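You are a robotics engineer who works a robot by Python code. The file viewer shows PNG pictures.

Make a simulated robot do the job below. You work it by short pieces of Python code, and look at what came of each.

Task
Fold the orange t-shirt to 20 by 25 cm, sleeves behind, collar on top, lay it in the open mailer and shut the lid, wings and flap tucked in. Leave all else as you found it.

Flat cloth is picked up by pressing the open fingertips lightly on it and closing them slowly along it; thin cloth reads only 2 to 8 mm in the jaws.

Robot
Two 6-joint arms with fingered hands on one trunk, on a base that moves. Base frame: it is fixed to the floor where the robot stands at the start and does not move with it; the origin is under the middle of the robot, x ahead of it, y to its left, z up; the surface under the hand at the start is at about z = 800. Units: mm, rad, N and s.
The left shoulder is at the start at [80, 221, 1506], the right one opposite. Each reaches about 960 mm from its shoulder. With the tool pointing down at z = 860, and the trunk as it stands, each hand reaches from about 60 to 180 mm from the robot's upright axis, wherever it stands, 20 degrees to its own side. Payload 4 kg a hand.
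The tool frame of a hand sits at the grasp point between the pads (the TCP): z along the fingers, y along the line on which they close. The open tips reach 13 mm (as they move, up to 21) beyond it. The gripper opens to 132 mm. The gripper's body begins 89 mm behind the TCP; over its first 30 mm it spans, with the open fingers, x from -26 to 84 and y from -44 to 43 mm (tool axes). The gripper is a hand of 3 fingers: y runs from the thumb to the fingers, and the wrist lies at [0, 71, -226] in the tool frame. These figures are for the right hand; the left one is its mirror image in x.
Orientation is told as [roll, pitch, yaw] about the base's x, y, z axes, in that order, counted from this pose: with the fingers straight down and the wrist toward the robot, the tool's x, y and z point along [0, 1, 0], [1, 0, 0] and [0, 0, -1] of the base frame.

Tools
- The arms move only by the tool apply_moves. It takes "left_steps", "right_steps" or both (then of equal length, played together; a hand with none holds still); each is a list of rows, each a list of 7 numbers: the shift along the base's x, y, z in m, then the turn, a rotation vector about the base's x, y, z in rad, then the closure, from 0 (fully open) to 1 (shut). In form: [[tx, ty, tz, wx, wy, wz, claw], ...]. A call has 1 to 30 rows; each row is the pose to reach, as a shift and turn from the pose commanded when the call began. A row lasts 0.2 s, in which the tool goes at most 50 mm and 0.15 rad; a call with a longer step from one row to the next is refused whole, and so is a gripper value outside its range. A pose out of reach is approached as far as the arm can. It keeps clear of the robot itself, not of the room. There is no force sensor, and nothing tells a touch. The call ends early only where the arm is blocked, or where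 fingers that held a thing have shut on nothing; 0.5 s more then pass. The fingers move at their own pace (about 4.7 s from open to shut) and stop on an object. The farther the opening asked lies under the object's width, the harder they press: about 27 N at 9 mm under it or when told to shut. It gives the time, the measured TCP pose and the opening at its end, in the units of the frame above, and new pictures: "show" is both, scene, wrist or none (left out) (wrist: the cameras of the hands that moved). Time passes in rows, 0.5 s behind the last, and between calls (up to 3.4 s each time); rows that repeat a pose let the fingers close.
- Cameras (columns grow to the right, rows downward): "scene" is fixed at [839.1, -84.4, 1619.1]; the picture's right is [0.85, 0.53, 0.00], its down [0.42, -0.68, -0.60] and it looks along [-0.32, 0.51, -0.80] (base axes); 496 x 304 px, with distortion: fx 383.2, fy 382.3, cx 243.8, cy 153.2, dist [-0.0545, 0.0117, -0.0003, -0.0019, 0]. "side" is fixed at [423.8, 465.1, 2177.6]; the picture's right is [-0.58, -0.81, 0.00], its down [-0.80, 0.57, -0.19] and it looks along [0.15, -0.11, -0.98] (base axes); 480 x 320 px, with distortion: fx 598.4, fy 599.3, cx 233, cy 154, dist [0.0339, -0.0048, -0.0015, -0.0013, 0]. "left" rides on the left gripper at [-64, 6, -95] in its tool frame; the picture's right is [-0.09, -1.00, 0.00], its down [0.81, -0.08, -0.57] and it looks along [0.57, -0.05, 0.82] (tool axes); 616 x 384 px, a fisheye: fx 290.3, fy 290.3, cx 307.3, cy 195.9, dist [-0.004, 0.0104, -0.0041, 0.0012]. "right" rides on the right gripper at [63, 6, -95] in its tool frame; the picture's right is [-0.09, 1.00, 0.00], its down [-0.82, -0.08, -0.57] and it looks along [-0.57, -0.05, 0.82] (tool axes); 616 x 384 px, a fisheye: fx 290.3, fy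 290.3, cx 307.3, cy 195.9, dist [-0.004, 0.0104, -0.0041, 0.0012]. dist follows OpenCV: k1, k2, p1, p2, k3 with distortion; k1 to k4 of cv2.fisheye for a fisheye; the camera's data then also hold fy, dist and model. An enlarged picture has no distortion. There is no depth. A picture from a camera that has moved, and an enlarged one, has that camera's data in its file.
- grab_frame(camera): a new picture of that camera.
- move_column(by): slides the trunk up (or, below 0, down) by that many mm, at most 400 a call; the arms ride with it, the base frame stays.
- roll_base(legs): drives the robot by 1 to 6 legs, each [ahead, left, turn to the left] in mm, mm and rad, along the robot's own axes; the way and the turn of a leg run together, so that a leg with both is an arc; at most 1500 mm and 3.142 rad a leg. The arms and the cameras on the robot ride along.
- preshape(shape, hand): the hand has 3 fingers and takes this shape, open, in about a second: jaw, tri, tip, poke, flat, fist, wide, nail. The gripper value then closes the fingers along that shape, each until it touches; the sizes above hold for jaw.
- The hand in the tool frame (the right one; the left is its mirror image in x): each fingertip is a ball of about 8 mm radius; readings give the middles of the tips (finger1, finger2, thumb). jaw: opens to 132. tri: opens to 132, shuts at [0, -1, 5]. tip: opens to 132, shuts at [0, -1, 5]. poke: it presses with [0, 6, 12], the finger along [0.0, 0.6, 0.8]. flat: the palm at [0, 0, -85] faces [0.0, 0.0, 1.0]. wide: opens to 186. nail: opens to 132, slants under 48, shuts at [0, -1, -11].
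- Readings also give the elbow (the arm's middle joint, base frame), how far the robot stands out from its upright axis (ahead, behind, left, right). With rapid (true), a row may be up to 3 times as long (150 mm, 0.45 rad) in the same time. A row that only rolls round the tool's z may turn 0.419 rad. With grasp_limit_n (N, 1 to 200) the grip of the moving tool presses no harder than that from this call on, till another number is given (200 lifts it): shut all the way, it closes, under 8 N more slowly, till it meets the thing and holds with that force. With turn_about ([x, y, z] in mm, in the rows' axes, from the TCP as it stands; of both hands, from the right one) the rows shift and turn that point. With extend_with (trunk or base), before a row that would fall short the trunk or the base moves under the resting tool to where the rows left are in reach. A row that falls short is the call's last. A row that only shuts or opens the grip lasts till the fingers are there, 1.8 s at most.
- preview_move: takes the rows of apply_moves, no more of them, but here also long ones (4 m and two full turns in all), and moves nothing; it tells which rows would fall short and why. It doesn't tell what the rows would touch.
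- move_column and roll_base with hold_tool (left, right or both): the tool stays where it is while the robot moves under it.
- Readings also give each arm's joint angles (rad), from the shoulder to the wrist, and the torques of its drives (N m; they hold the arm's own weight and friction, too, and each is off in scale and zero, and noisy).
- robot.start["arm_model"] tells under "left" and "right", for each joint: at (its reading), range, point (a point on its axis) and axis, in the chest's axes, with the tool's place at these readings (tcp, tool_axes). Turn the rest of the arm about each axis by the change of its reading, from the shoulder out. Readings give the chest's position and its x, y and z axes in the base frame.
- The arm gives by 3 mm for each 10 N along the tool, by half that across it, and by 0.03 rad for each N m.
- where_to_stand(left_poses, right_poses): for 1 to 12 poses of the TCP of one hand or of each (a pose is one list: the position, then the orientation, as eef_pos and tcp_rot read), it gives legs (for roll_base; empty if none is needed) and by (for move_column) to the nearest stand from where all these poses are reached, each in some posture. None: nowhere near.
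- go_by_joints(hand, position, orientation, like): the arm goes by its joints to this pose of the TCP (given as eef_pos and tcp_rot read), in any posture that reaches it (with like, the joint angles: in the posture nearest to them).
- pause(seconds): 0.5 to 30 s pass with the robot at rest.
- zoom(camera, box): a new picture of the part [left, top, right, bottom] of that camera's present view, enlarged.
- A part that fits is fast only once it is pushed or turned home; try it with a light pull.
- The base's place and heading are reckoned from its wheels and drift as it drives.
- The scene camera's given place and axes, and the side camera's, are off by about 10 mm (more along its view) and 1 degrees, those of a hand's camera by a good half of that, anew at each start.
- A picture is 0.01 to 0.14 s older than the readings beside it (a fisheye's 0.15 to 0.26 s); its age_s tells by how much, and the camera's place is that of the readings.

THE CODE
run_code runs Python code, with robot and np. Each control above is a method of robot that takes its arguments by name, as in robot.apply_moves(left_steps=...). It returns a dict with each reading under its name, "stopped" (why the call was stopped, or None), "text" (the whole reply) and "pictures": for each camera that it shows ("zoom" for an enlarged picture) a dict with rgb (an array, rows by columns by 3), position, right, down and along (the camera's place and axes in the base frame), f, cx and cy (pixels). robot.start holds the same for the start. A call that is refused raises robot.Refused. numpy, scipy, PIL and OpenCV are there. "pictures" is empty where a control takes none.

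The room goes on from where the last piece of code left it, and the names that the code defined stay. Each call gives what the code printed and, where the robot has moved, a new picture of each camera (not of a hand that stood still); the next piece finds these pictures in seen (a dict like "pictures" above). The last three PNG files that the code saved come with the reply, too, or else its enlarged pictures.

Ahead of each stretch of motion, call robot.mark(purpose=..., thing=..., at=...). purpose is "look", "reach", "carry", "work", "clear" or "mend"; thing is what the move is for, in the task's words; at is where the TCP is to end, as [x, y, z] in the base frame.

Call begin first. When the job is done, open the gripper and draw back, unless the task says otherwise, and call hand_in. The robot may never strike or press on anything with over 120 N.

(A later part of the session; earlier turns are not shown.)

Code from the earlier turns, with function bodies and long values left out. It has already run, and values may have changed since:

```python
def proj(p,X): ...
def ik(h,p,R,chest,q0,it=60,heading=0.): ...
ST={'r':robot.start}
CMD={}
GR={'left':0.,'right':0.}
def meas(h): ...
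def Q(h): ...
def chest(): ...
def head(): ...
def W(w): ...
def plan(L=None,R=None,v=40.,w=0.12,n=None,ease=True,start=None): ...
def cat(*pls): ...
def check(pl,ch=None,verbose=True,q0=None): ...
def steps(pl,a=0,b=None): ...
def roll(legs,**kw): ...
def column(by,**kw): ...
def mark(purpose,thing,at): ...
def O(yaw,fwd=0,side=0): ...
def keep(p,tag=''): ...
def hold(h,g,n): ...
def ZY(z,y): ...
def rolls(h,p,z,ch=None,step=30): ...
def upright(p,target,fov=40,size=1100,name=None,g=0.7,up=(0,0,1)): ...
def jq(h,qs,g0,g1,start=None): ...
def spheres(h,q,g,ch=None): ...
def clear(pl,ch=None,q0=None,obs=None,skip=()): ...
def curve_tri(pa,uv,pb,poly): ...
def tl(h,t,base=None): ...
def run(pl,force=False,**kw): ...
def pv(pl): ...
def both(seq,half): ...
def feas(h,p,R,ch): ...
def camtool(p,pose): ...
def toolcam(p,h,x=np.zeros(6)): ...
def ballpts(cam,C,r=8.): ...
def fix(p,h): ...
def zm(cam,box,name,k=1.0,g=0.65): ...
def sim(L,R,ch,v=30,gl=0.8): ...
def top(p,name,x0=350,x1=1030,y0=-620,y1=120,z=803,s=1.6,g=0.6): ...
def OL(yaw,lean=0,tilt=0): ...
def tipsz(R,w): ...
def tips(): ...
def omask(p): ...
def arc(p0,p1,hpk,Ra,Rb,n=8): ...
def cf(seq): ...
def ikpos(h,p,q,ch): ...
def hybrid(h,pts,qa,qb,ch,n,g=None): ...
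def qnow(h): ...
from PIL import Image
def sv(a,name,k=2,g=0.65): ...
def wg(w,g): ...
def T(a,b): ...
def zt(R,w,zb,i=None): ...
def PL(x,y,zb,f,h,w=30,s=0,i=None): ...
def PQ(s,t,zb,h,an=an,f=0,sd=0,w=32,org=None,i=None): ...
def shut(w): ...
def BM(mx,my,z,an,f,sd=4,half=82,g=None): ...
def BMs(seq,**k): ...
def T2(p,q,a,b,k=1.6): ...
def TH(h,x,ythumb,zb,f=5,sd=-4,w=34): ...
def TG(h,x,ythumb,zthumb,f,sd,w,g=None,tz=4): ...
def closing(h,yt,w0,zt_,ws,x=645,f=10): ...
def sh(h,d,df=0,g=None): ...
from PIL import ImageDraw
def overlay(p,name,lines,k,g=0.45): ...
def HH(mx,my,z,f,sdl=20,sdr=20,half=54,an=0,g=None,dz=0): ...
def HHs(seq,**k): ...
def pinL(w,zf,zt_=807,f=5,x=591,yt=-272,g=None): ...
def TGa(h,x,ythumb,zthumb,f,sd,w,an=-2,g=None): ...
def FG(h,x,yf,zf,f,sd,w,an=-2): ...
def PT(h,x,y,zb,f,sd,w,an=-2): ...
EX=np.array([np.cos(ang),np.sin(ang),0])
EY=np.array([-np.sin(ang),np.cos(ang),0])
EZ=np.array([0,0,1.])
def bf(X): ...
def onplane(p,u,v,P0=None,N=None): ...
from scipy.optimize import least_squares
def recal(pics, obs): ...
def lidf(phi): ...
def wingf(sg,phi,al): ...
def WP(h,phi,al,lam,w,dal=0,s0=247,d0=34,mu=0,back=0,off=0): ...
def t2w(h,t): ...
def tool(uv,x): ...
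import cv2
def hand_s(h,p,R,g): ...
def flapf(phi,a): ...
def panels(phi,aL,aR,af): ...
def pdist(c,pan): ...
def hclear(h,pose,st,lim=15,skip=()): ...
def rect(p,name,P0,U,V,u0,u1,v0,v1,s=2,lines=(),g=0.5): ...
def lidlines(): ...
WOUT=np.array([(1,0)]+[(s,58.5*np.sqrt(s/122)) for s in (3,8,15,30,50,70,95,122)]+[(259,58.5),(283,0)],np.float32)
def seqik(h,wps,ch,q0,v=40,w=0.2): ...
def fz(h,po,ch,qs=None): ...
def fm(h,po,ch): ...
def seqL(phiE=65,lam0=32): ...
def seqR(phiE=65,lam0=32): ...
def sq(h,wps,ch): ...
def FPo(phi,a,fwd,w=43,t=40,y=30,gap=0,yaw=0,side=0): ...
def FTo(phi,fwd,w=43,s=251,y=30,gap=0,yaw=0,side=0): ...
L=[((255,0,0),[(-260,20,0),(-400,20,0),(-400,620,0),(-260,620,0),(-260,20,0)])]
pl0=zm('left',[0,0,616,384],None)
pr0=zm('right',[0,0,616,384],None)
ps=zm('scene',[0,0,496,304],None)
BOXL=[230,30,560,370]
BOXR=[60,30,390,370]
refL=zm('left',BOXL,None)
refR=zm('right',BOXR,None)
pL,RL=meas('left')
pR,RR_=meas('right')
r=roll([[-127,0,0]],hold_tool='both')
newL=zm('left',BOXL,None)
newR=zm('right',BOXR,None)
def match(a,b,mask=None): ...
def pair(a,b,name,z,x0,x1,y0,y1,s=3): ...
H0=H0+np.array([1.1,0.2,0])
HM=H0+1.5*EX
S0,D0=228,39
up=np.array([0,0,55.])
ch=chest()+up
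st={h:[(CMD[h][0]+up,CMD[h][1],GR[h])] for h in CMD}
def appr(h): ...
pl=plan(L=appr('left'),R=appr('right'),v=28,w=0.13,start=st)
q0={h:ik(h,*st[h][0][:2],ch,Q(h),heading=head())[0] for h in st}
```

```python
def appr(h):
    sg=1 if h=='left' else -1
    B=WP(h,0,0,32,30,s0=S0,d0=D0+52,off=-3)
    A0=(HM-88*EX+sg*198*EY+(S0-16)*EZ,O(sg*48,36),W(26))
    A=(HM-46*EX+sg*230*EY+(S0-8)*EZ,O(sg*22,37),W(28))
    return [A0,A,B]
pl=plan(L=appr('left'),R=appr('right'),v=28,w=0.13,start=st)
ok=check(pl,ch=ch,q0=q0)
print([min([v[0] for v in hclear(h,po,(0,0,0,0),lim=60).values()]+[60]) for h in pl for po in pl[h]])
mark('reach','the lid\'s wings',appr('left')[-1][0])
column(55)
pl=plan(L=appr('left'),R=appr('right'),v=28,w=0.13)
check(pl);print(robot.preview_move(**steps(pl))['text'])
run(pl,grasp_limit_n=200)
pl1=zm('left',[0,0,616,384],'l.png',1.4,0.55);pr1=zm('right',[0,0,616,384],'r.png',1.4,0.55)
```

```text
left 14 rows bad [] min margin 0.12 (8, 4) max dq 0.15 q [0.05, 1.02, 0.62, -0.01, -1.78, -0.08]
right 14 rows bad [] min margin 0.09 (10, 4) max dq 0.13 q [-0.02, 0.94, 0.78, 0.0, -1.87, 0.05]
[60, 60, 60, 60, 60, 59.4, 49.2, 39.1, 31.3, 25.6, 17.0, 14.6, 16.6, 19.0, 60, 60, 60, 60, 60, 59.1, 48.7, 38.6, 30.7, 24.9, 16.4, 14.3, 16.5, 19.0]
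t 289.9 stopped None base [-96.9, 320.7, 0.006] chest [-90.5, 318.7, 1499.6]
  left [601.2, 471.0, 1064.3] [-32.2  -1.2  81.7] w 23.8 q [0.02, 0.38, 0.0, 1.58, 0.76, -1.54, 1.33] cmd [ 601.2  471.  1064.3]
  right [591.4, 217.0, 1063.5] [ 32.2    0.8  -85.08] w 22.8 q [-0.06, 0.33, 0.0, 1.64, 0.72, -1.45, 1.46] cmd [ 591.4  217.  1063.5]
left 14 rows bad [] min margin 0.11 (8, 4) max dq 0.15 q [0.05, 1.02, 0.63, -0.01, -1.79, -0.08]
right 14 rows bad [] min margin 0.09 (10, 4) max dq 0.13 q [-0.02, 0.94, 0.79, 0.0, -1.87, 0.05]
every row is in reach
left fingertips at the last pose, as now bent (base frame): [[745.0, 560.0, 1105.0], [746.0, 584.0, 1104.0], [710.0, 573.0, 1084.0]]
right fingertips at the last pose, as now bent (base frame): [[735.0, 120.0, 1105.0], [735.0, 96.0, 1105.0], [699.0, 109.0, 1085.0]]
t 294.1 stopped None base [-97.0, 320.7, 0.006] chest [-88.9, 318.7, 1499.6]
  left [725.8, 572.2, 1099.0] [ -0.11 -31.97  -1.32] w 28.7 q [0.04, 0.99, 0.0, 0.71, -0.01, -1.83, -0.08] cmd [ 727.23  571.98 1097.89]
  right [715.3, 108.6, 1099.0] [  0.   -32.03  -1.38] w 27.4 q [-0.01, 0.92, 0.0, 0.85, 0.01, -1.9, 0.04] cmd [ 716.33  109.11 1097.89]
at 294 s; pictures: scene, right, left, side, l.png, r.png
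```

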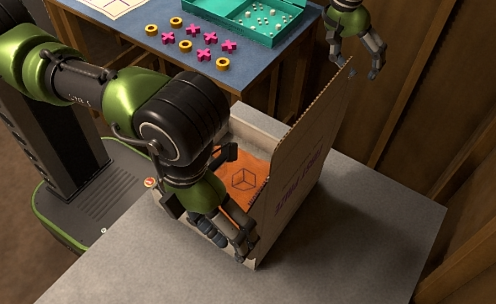

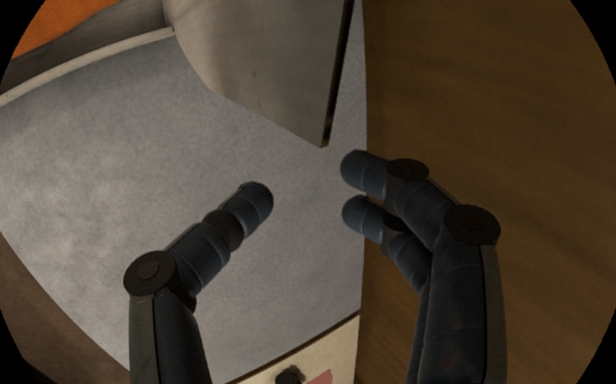

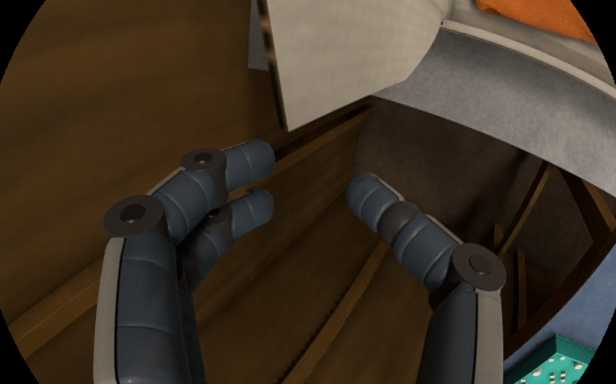

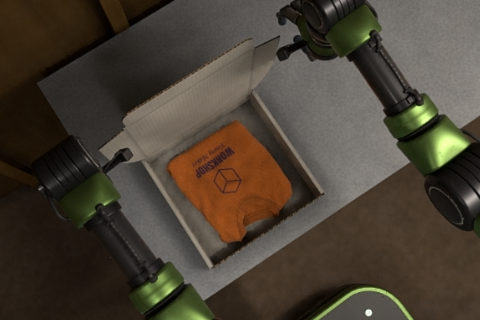

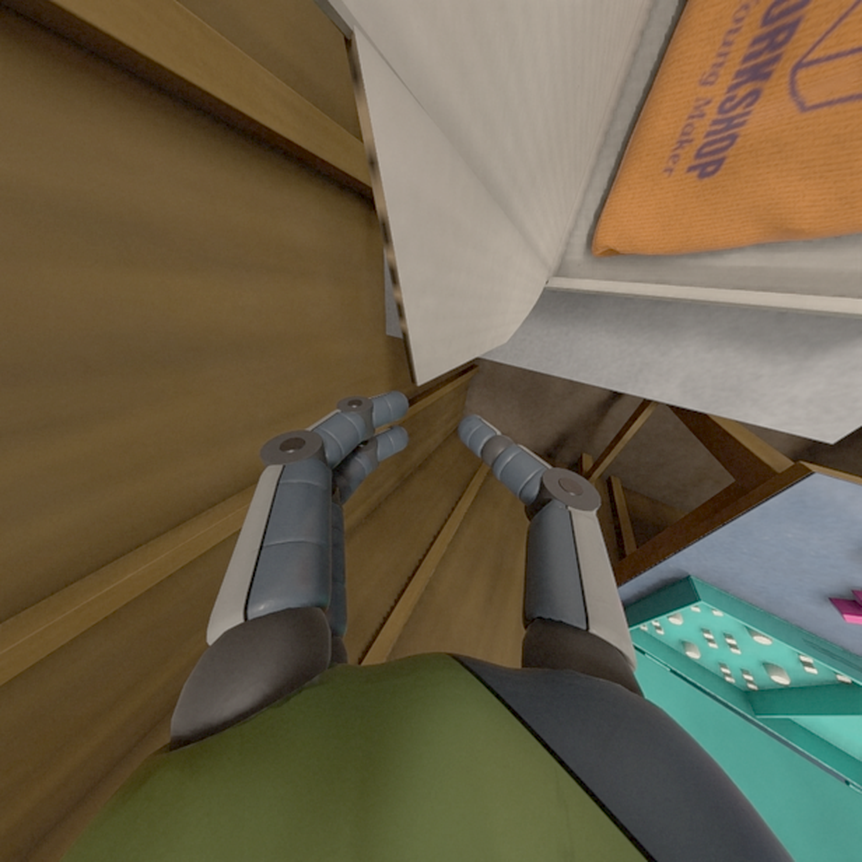

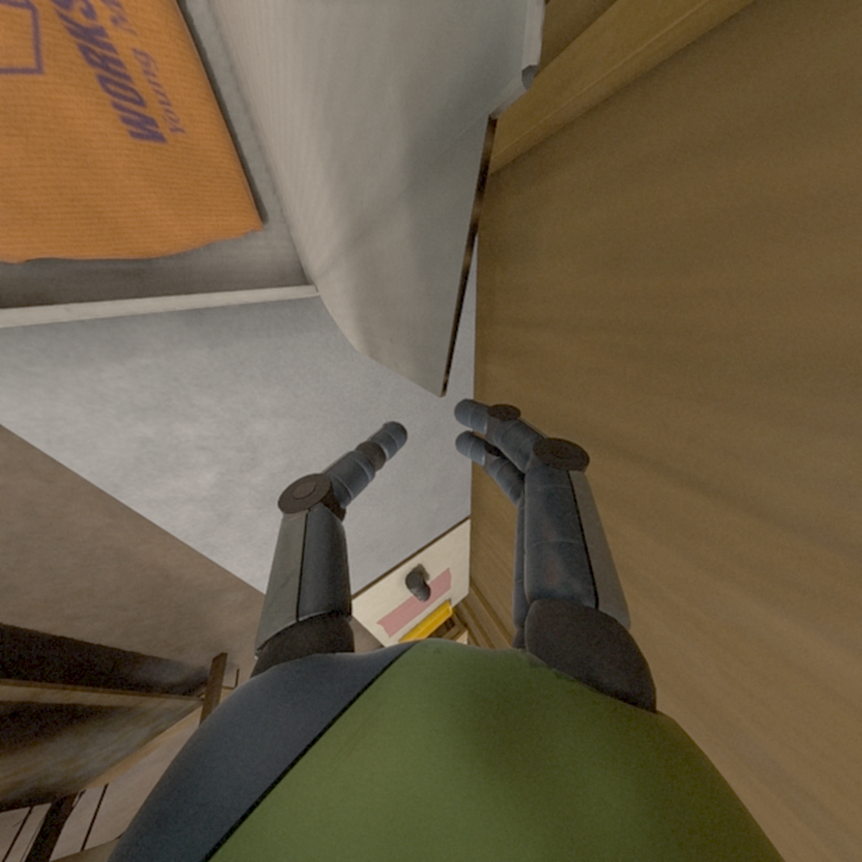

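```python
def lidwire(phi,aL,aR,af,face=1.5):
    P=panels(phi,aL,aR,af);L=[]
    es,en=lidf(phi)
    for nm,col in (('wL',(255,0,0)),('wR',(255,0,0)),('flap',(0,255,0)),('lid',(0,128,255))):
        o,u,v,poly,t=P[nm]
        n={'wL':wingf(1,phi,aL)[1],'wR':wingf(-1,phi,aR)[1],'flap':flapf(phi,af)[1],'lid':en}[nm]
        L.append((col,[o+a*u+b*v+face*n for a,b in list(poly)+[poly[0]]]))
    for sg in (1,-1): L.append(((255,255,0),[H0+sg*143.3*EY,H0+sg*143.3*EY-287*EX]))
    L.append(((255,255,0),[H0-143.3*EY-287*EX,H0+143.3*EY-287*EX]))
    return L
def wire(p,name,L,k=1.4,g=0.55,tipsof=()):
    a=(255*(np.asarray(p['rgb'])/255.)**g).astype(np.uint8)
    im=Image.fromarray(a).resize((int(a.shape[1]*k),int(a.shape[0]*k)),Image.BICUBIC);d=ImageDraw.Draw(im)
    C=np.array(p['position']);al=np.array(p['along'])
    def px(X): return tuple(float(t) for t in (np.ravel(proj(p,np.array(X,float)))[:2]+0.5)*k-0.5)
    for col,P in L:
        for A,B in zip(P[:-1],P[1:]):
            Xs=[A+(B-A)*t for t in np.linspace(0,1,25)];Xs=[X for X in Xs if (X-C)@al>8]
            if len(Xs)>1: d.line([px(X) for X in Xs],fill=col,width=1)
    for h in tipsof:
        for t in ST['r'][h+'_fingertips']:
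            q=px(t2w(h,t));d.ellipse([q[0]-2,q[1]-2,q[0]+2,q[1]+2],fill=(255,0,255))
    im.save(name)
a=zm('left',[150,0,480,260],None);b=zm('right',[130,0,460,260],None)
wire(a,'l.png',lidwire(0,0,0,0),1.8,tipsof=['left']);wire(b,'r.png',lidwire(0,0,0,0),1.8,tipsof=['right'])
```

```text
at 294 s; pictures: l.png, r.png
```

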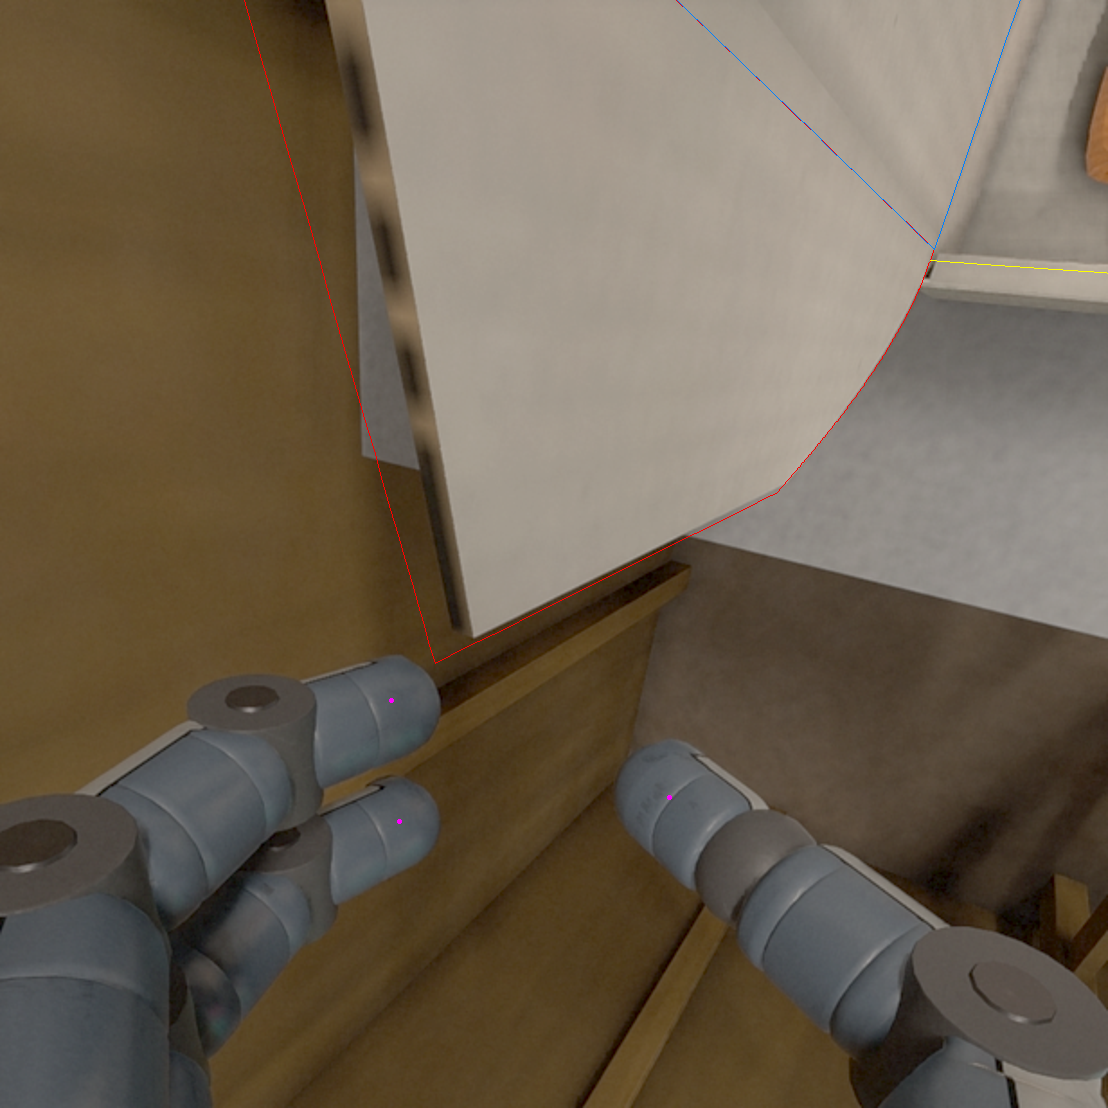

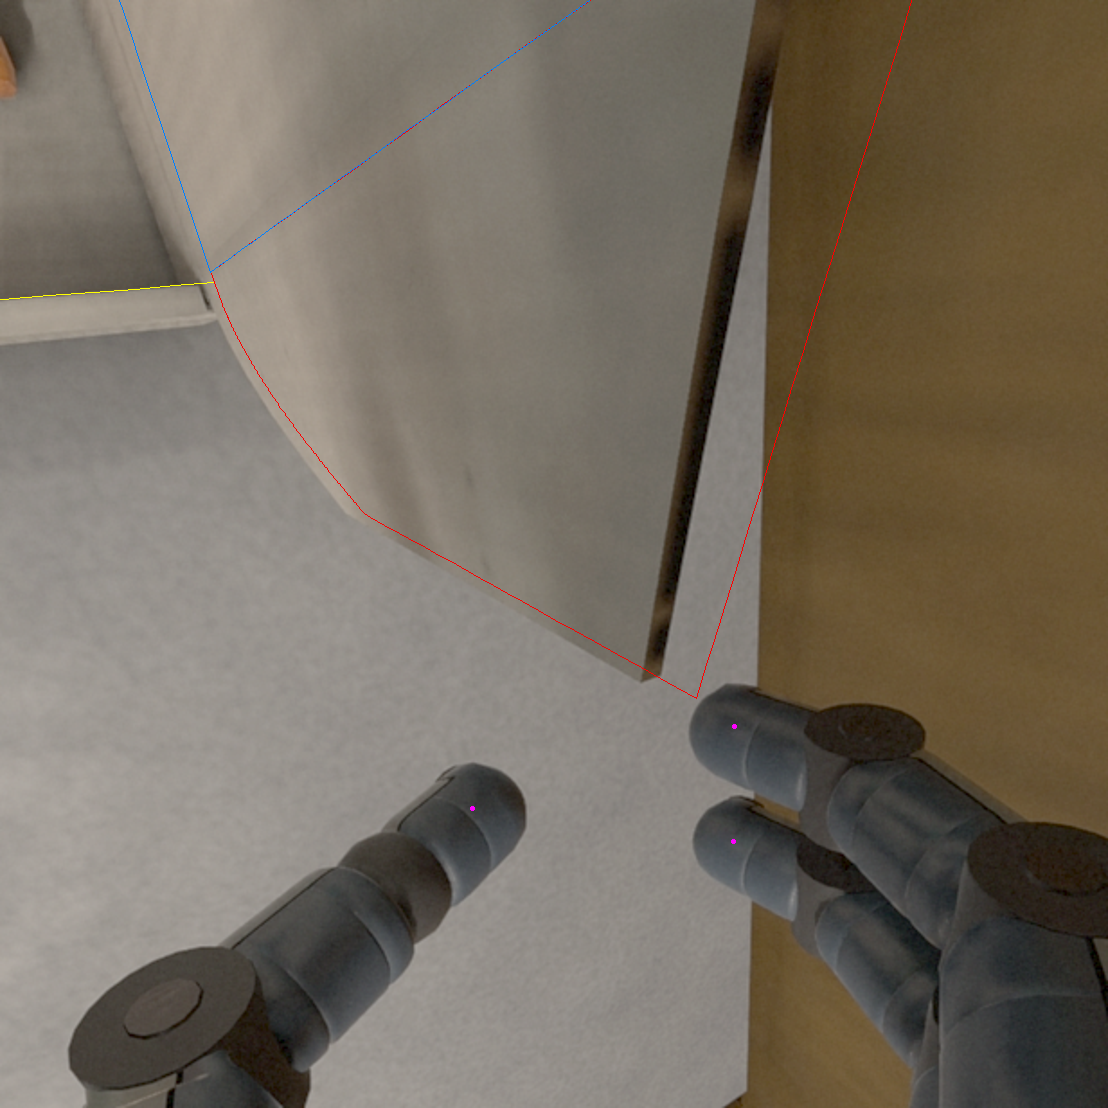

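```python
def bfp(X): 
    d=np.array(X)-H0;return np.array([d@EX,d@EY,d@EZ])
for nm,p,k,pts in (('L',a,1.8,[(473,636),(778,487)]),('R',b,1.8,[(641,682),(346,513)]),('Lw',pl1,1.4,[(356,33),(417,385)]),('Rw',pr1,1.4,[(489,116),(441,397)])):
    print(nm,'cam',bfp(p['position']))
    for u,v in pts: print('   ',[bfp(onplane(p,u/k,v/k,H0+dx*EX,EX)).round(1) for dx in (0,-3)])
zd=zm('side',[90,25,290,175],'d.png',2.4,0.6);zs=zm('scene',[230,40,370,280],'s.png',3.2,0.6)
print(zd['rgb'].shape,zs['rgb'].shape)
```

```text
L cam [-43.53 165.66 316.16]
    [array([  0. , 198. , 251.9]), array([ -3. , 195.8, 256.3])]
    [array([  0. , 197.8, 122.6]), array([ -3. , 195.6, 136. ])]
R cam [ -45.04 -160.56  318.11]
    [array([   0. , -201.2,  247.4]), array([  -3. , -198.5,  252.1])]
    [array([  -0., -202.,  101.]), array([  -3. , -199.3,  115.5])]
Lw cam [-43.53 165.66 316.16]
    [array([ -0. , 135.5, 273.9]), array([ -3. , 137.6, 276.8])]
    [array([ -0. , 197.7, 252.4]), array([ -3. , 195.5, 256.8])]
Rw cam [ -45.04 -160.56  318.11]
    [array([  -0. , -135.4,  271.1]), array([  -3. , -137.1,  274.2])]
    [array([  -0. , -200.5,  248.2]), array([  -3. , -197.9,  252.8])]
(320, 480, 3) (305, 496, 3)
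at 294 s; pictures: d.png, s.png
```

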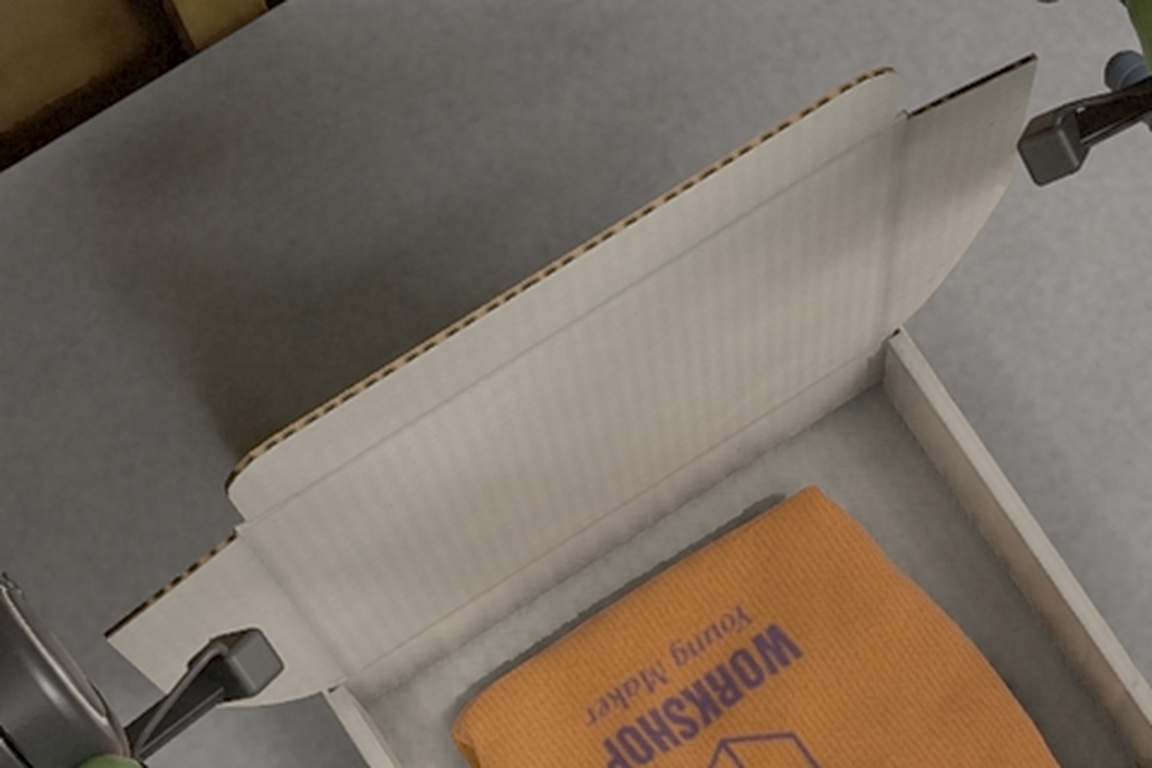

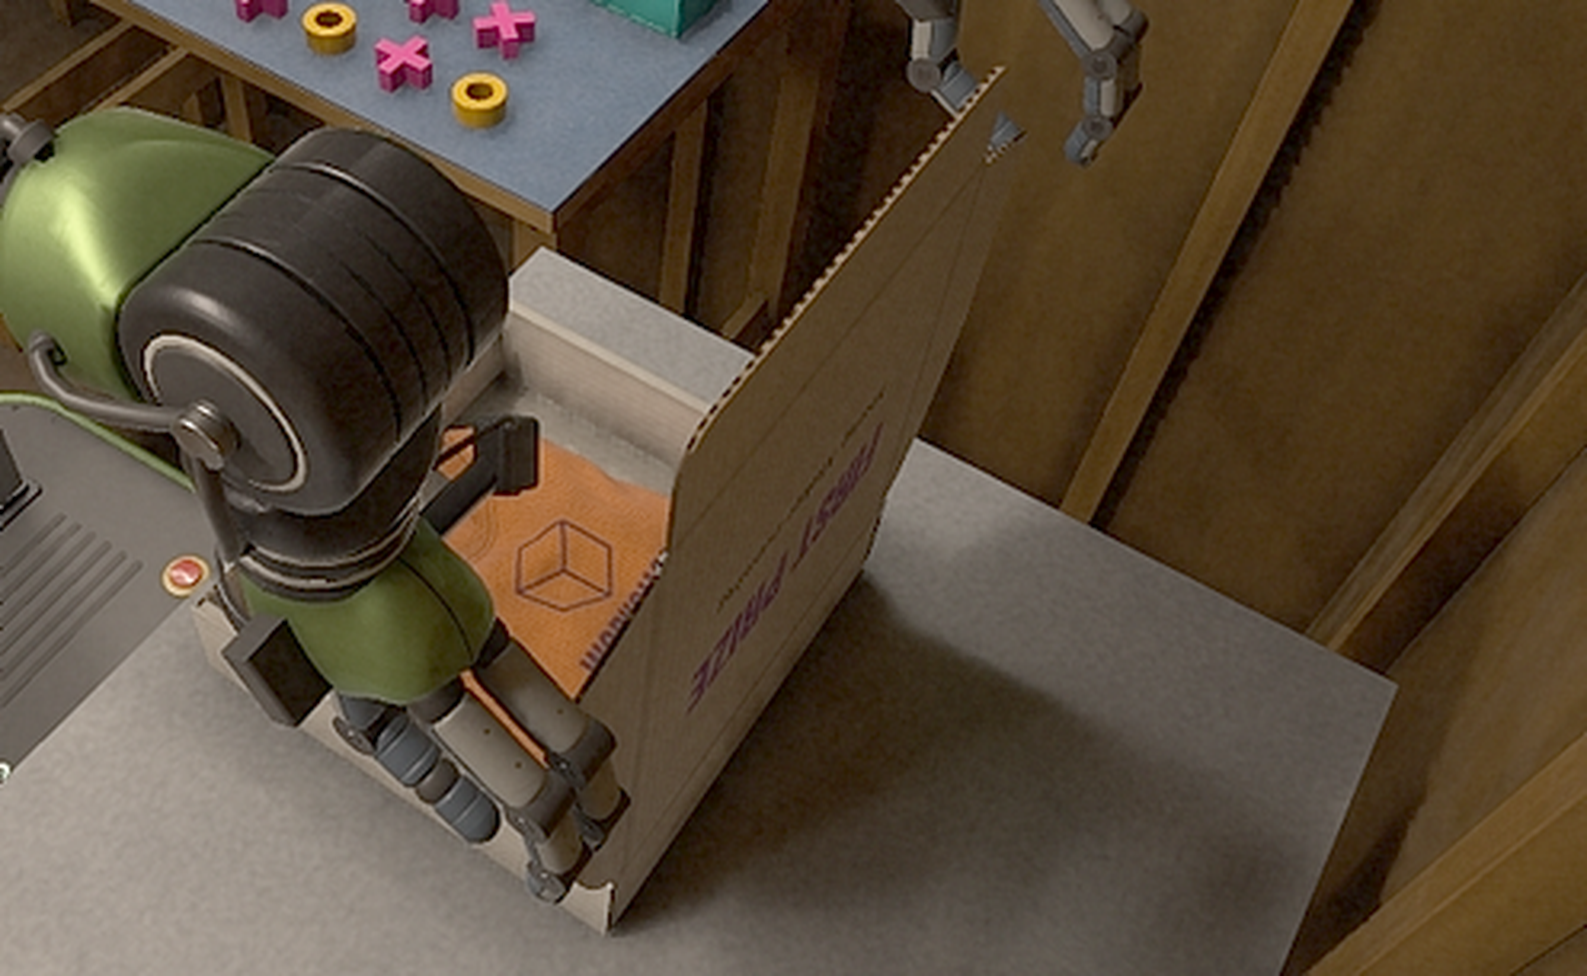

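```python
S0,D0=226,38
G={h:WP(h,0,0,32,24,s0=S0,d0=D0,off=0.5) for h in CMD}
mark('reach','the lid\'s wings',G['left'][0])
mid={h:WP(h,0,0,32,28,s0=S0,d0=D0+36,off=0.5) for h in CMD}
pl=plan(L=[mid['left'],G['left']],R=[mid['right'],G['right']],v=16)
cl={h:[(G[h][0],G[h][1],W(4.5))] for h in CMD}
pl=cat(pl,cl);check(pl)
run(pl);tips()
a=zm('left',[150,0,480,260],None);b=zm('right',[130,0,460,260],None)
WOUT[-2]=(251,58.5);WOUT[-1]=(274,0)
wire(a,'l.png',lidwire(0,0,0,0),1.4,tipsof=['left']);wire(b,'r.png',lidwire(0,0,0,0),1.4,tipsof=['right'])
```

```text
left 7 rows bad [] min margin 0.18 (5, 4) max dq 0.05 q [-0.03, 0.98, 0.71, 0.0, -1.83, 0.0]
right 7 rows bad [] min margin 0.13 (1, 4) max dq 0.04 q [-0.1, 0.94, 0.79, 0.02, -1.87, 0.13]
t 297.0 stopped None base [-97.0, 320.7, 0.006] chest [-88.6, 318.8, 1499.6]
  left [721.0, 519.7, 1096.9] [ -0.11 -31.91  -1.32] w 7.3 q [-0.04, 0.96, 0.0, 0.76, 0.0, -1.86, 0.0] cmd [ 722.49  519.08 1095.89]
  right [713.2, 161.9, 1097.2] [  0.   -31.91  -1.38] w 6.9 q [-0.09, 0.92, 0.0, 0.84, 0.02, -1.89, 0.13] cmd [ 714.08  162.18 1095.89]
left [[-12.0, 9.0, 4.7], [12.0, 9.2, 4.1], [0.2, -8.6, 2.3]] bottoms [1089.69 1090.26 1082.4 ] tau [0.23, 25.05, 1.55, 7.08, -0.04, 0.07, -0.02]
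right [[11.8, 8.9, 4.0], [-12.2, 10.6, 4.4], [-0.5, -7.6, 2.1]] bottoms [1090.51 1091.07 1083.4 ] tau [0.52, 25.72, 0.24, 9.67, -0.14, -0.02, -0.03]
at 297 s; pictures: scene, right, left, side, l.png, r.png
```

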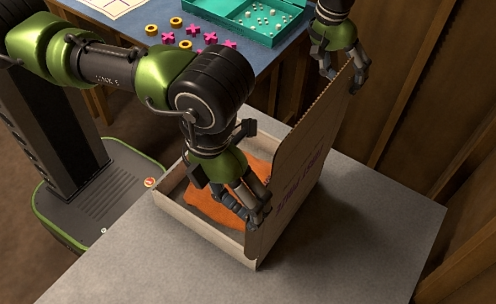

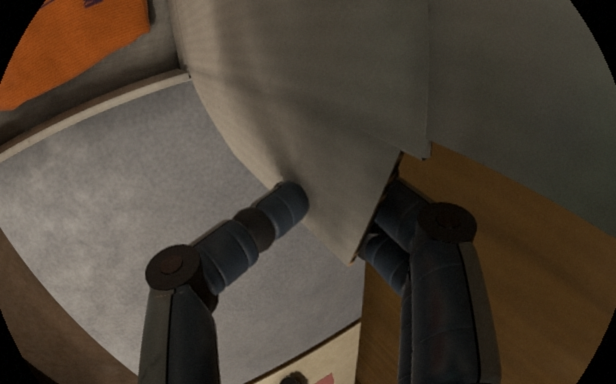

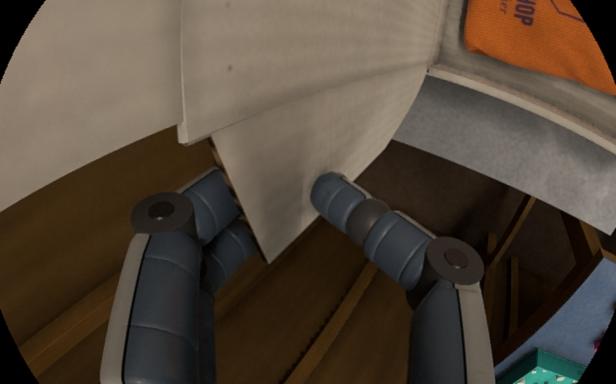

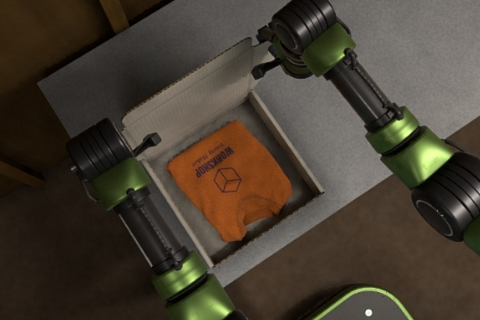

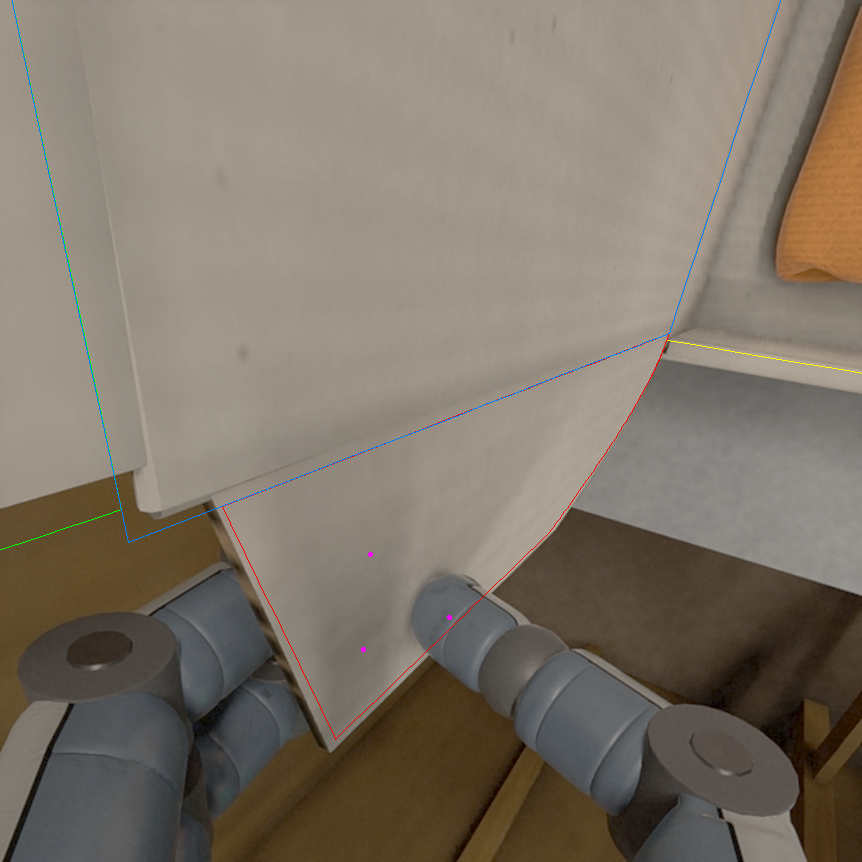

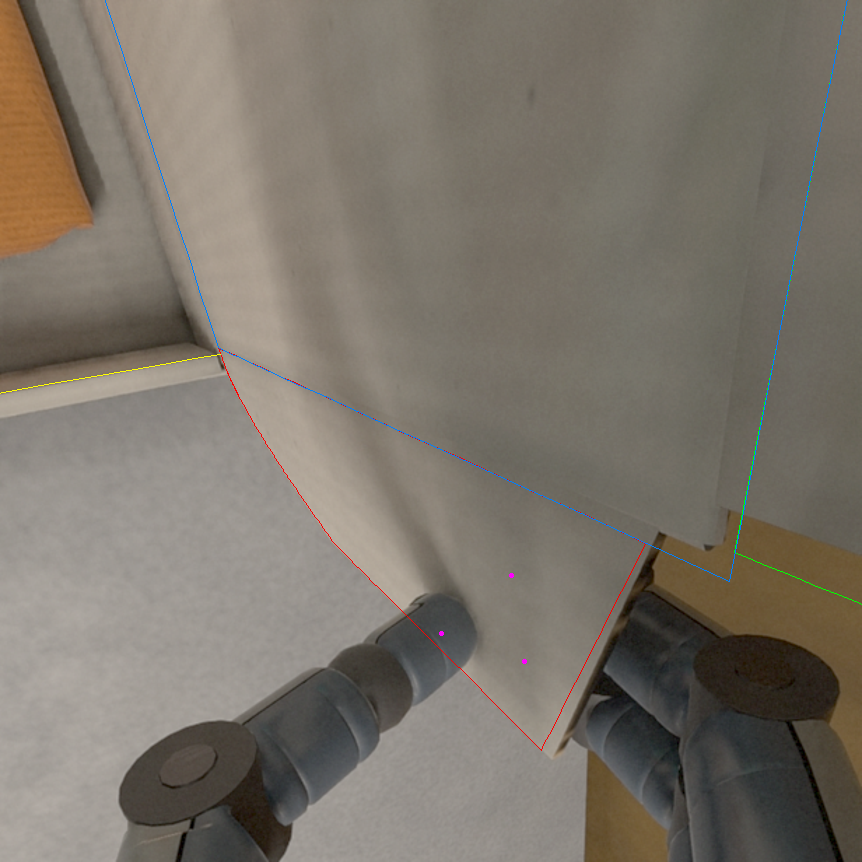

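```python
WOUT[-2]=(253,58.5);WOUT[-1]=(275,0);SC=284;BW=139.8
def arc(h,seq,w,**k): return [WP(h,ph,al,lam,w,s0=S0,d0=D0,**k) for ph,al,lam in seq]
seq=[(0,al,32) for al in (12,24,35)]
pl=plan(L=arc('left',seq,4.5),R=arc('right',seq,4.5),v=10,w=0.11)
mark('work','the lid\'s wings',pl['left'][-1][0]);check(pl)
run(pl,grasp_limit_n=7);tips()
a=zm('left',[110,0,520,290],None);b=zm('right',[90,0,500,290],None)
wire(a,'l.png',lidwire(0,35,35,0),1.4,tipsof=['left']);wire(b,'r.png',lidwire(0,35,35,0),1.4,tipsof=['right'])
zd=zm('side',[90,25,340,275],'d.png',2.2,0.6)
```

```text
left 9 rows bad [] min margin 0.15 (4, 4) max dq 0.09 q [0.03, 0.82, 0.98, 0.44, -1.82, 0.62]
right 9 rows bad [] min margin 0.13 (2, 4) max dq 0.09 q [-0.04, 0.78, 1.07, 0.43, -1.81, 0.75]
t 299.5 stopped None base [-96.9, 320.7, 0.006] chest [-89.6, 318.8, 1499.6]
  left [698.4, 513.5, 1097.5] [-21.6  -24.12  42.91] w 6.3 q [0.02, 0.81, 0.0, 1.02, 0.44, -1.84, 0.63] cmd [ 701.02  512.01 1095.89]
  right [691.1, 168.9, 1097.6] [ 21.83 -24.12 -45.38] w 5.9 q [-0.04, 0.77, 0.0, 1.1, 0.44, -1.83, 0.75] cmd [ 692.96  170.25 1095.89]
left [[-12.2, 7.6, 3.2], [11.6, 15.1, 6.0], [0.3, -10.0, 2.4]] bottoms [1093.99 1086.68 1083.28] tau [-3.03, 21.64, 1.13, 7.2, 1.66, 0.08, -0.24]
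right [[11.8, 8.9, 4.0], [-12.4, 17.5, 6.2], [0.9, -9.5, 4.0]] bottoms [1093.85 1087.29 1082.63] tau [-2.42, 21.74, 0.21, 7.26, 1.35, 0.09, -0.28]
at 299 s; pictures: scene, right, left, side, l.png, r.png, d.png
```

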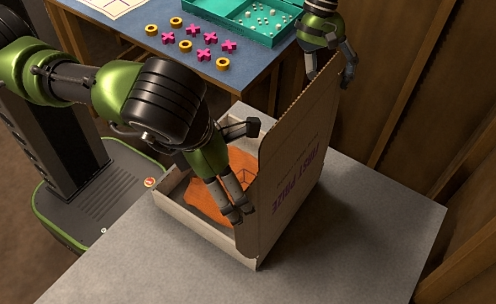

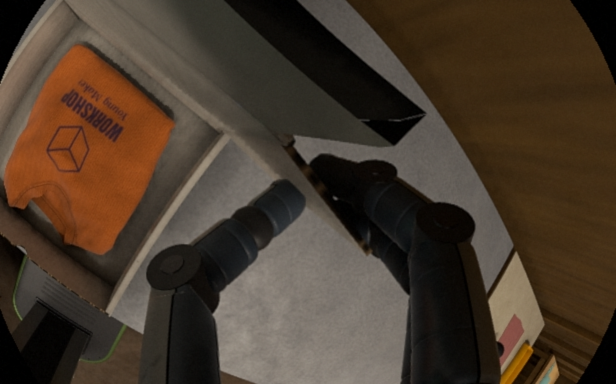

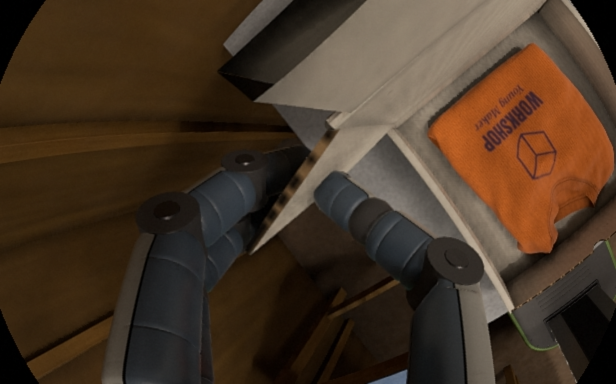

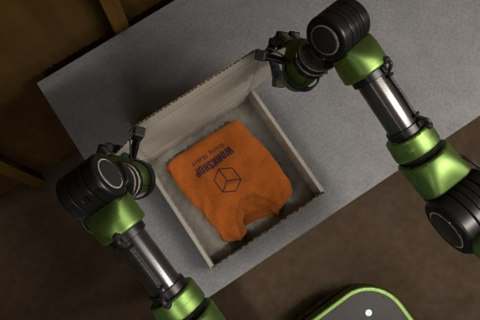

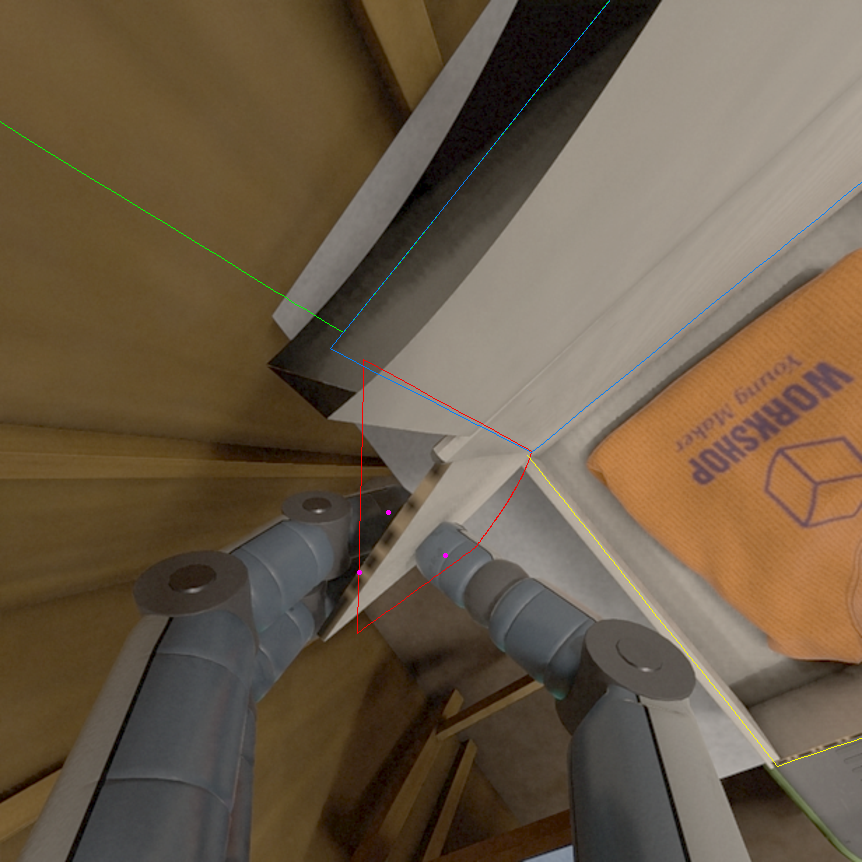

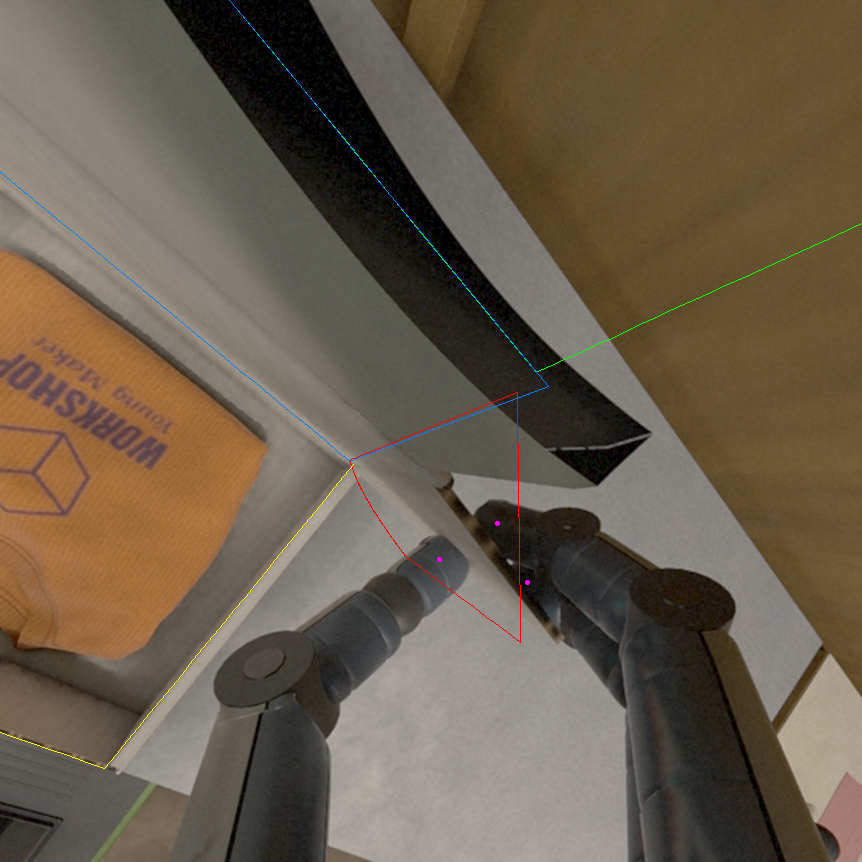

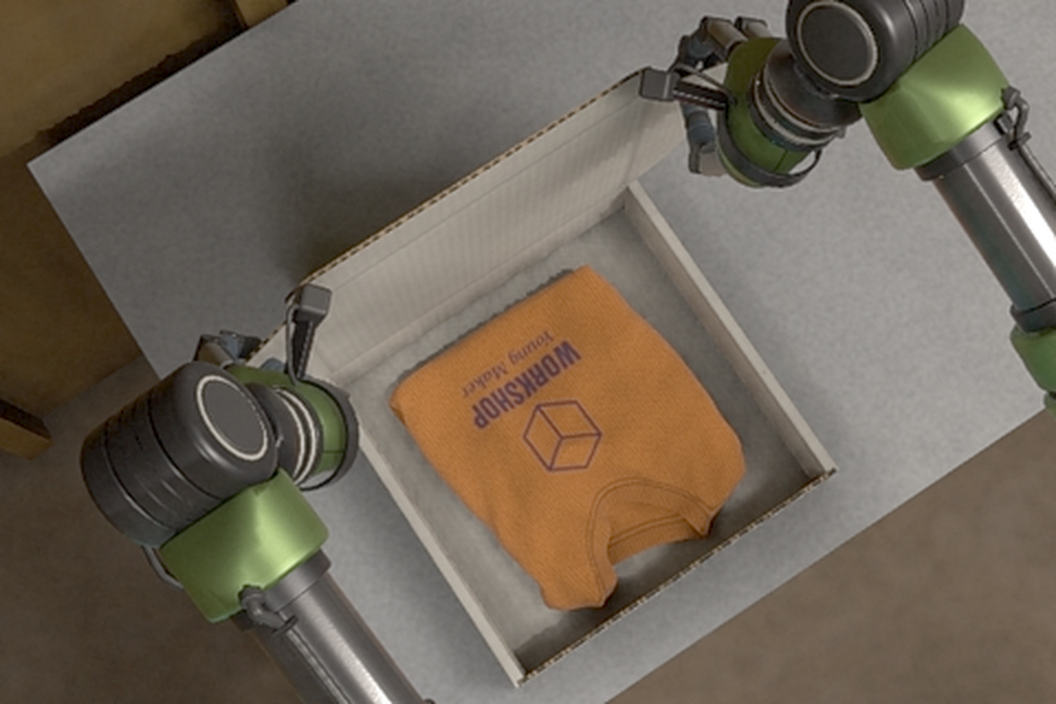

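```python
def wpt(sg,phi,al,s,d,face=1.5):
    es,en=lidf(phi);ed,nw=wingf(sg,phi,al);return HM+s*es+sg*BW*EY+d*ed+face*nw
def fitw(p,sg,obs,k,x0=(3,20)):
    def res(x): return np.concatenate([np.ravel(proj(p,wpt(sg,x[0],x[1],s,d)))[:2]-np.array(uv)/k for (s,d),uv in obs])
    r=least_squares(res,x0);return r.x.round(1),np.abs(r.fun).max().round(1)
print(fitw(a,1,[((253,58.5),(327,638)),((275,0),(452,464))],1.4))
print(fitw(b,-1,[((253,58.5),(556,643)),((275,0),(437,488))],1.4))
for h,p in (('left',a),('right',b)):
    print(h,'cam',bfp(p['position']),[bfp(t2w(h,t)).round(1) for t in ST['r'][h+'_fingertips']])
z1=zm('side',[140,100,200,150],'d1.png',2,0.6);z2=zm('side',[225,25,300,85],'d2.png',2,0.6);zs=zm('scene',[200,80,320,280],'s.png',3,0.55)
```

```text
(array([4.5, 9.7]), np.float64(4.3))
(array([4.4, 7.8]), np.float64(3.4))
left cam [-34.36 125.83 336.41] [array([-11.8, 167.8, 235.5]), array([-18.3, 190.9, 228.2]), array([-30.5, 166.2, 224.8])]
right cam [ -33.74 -121.79  340.13] [array([ -10. , -168.8,  235.4]), array([ -16.1, -193. ,  228.8]), array([ -27.9, -165.6,  224.1])]
at 299 s; pictures: d1.png, d2.png, s.png
```

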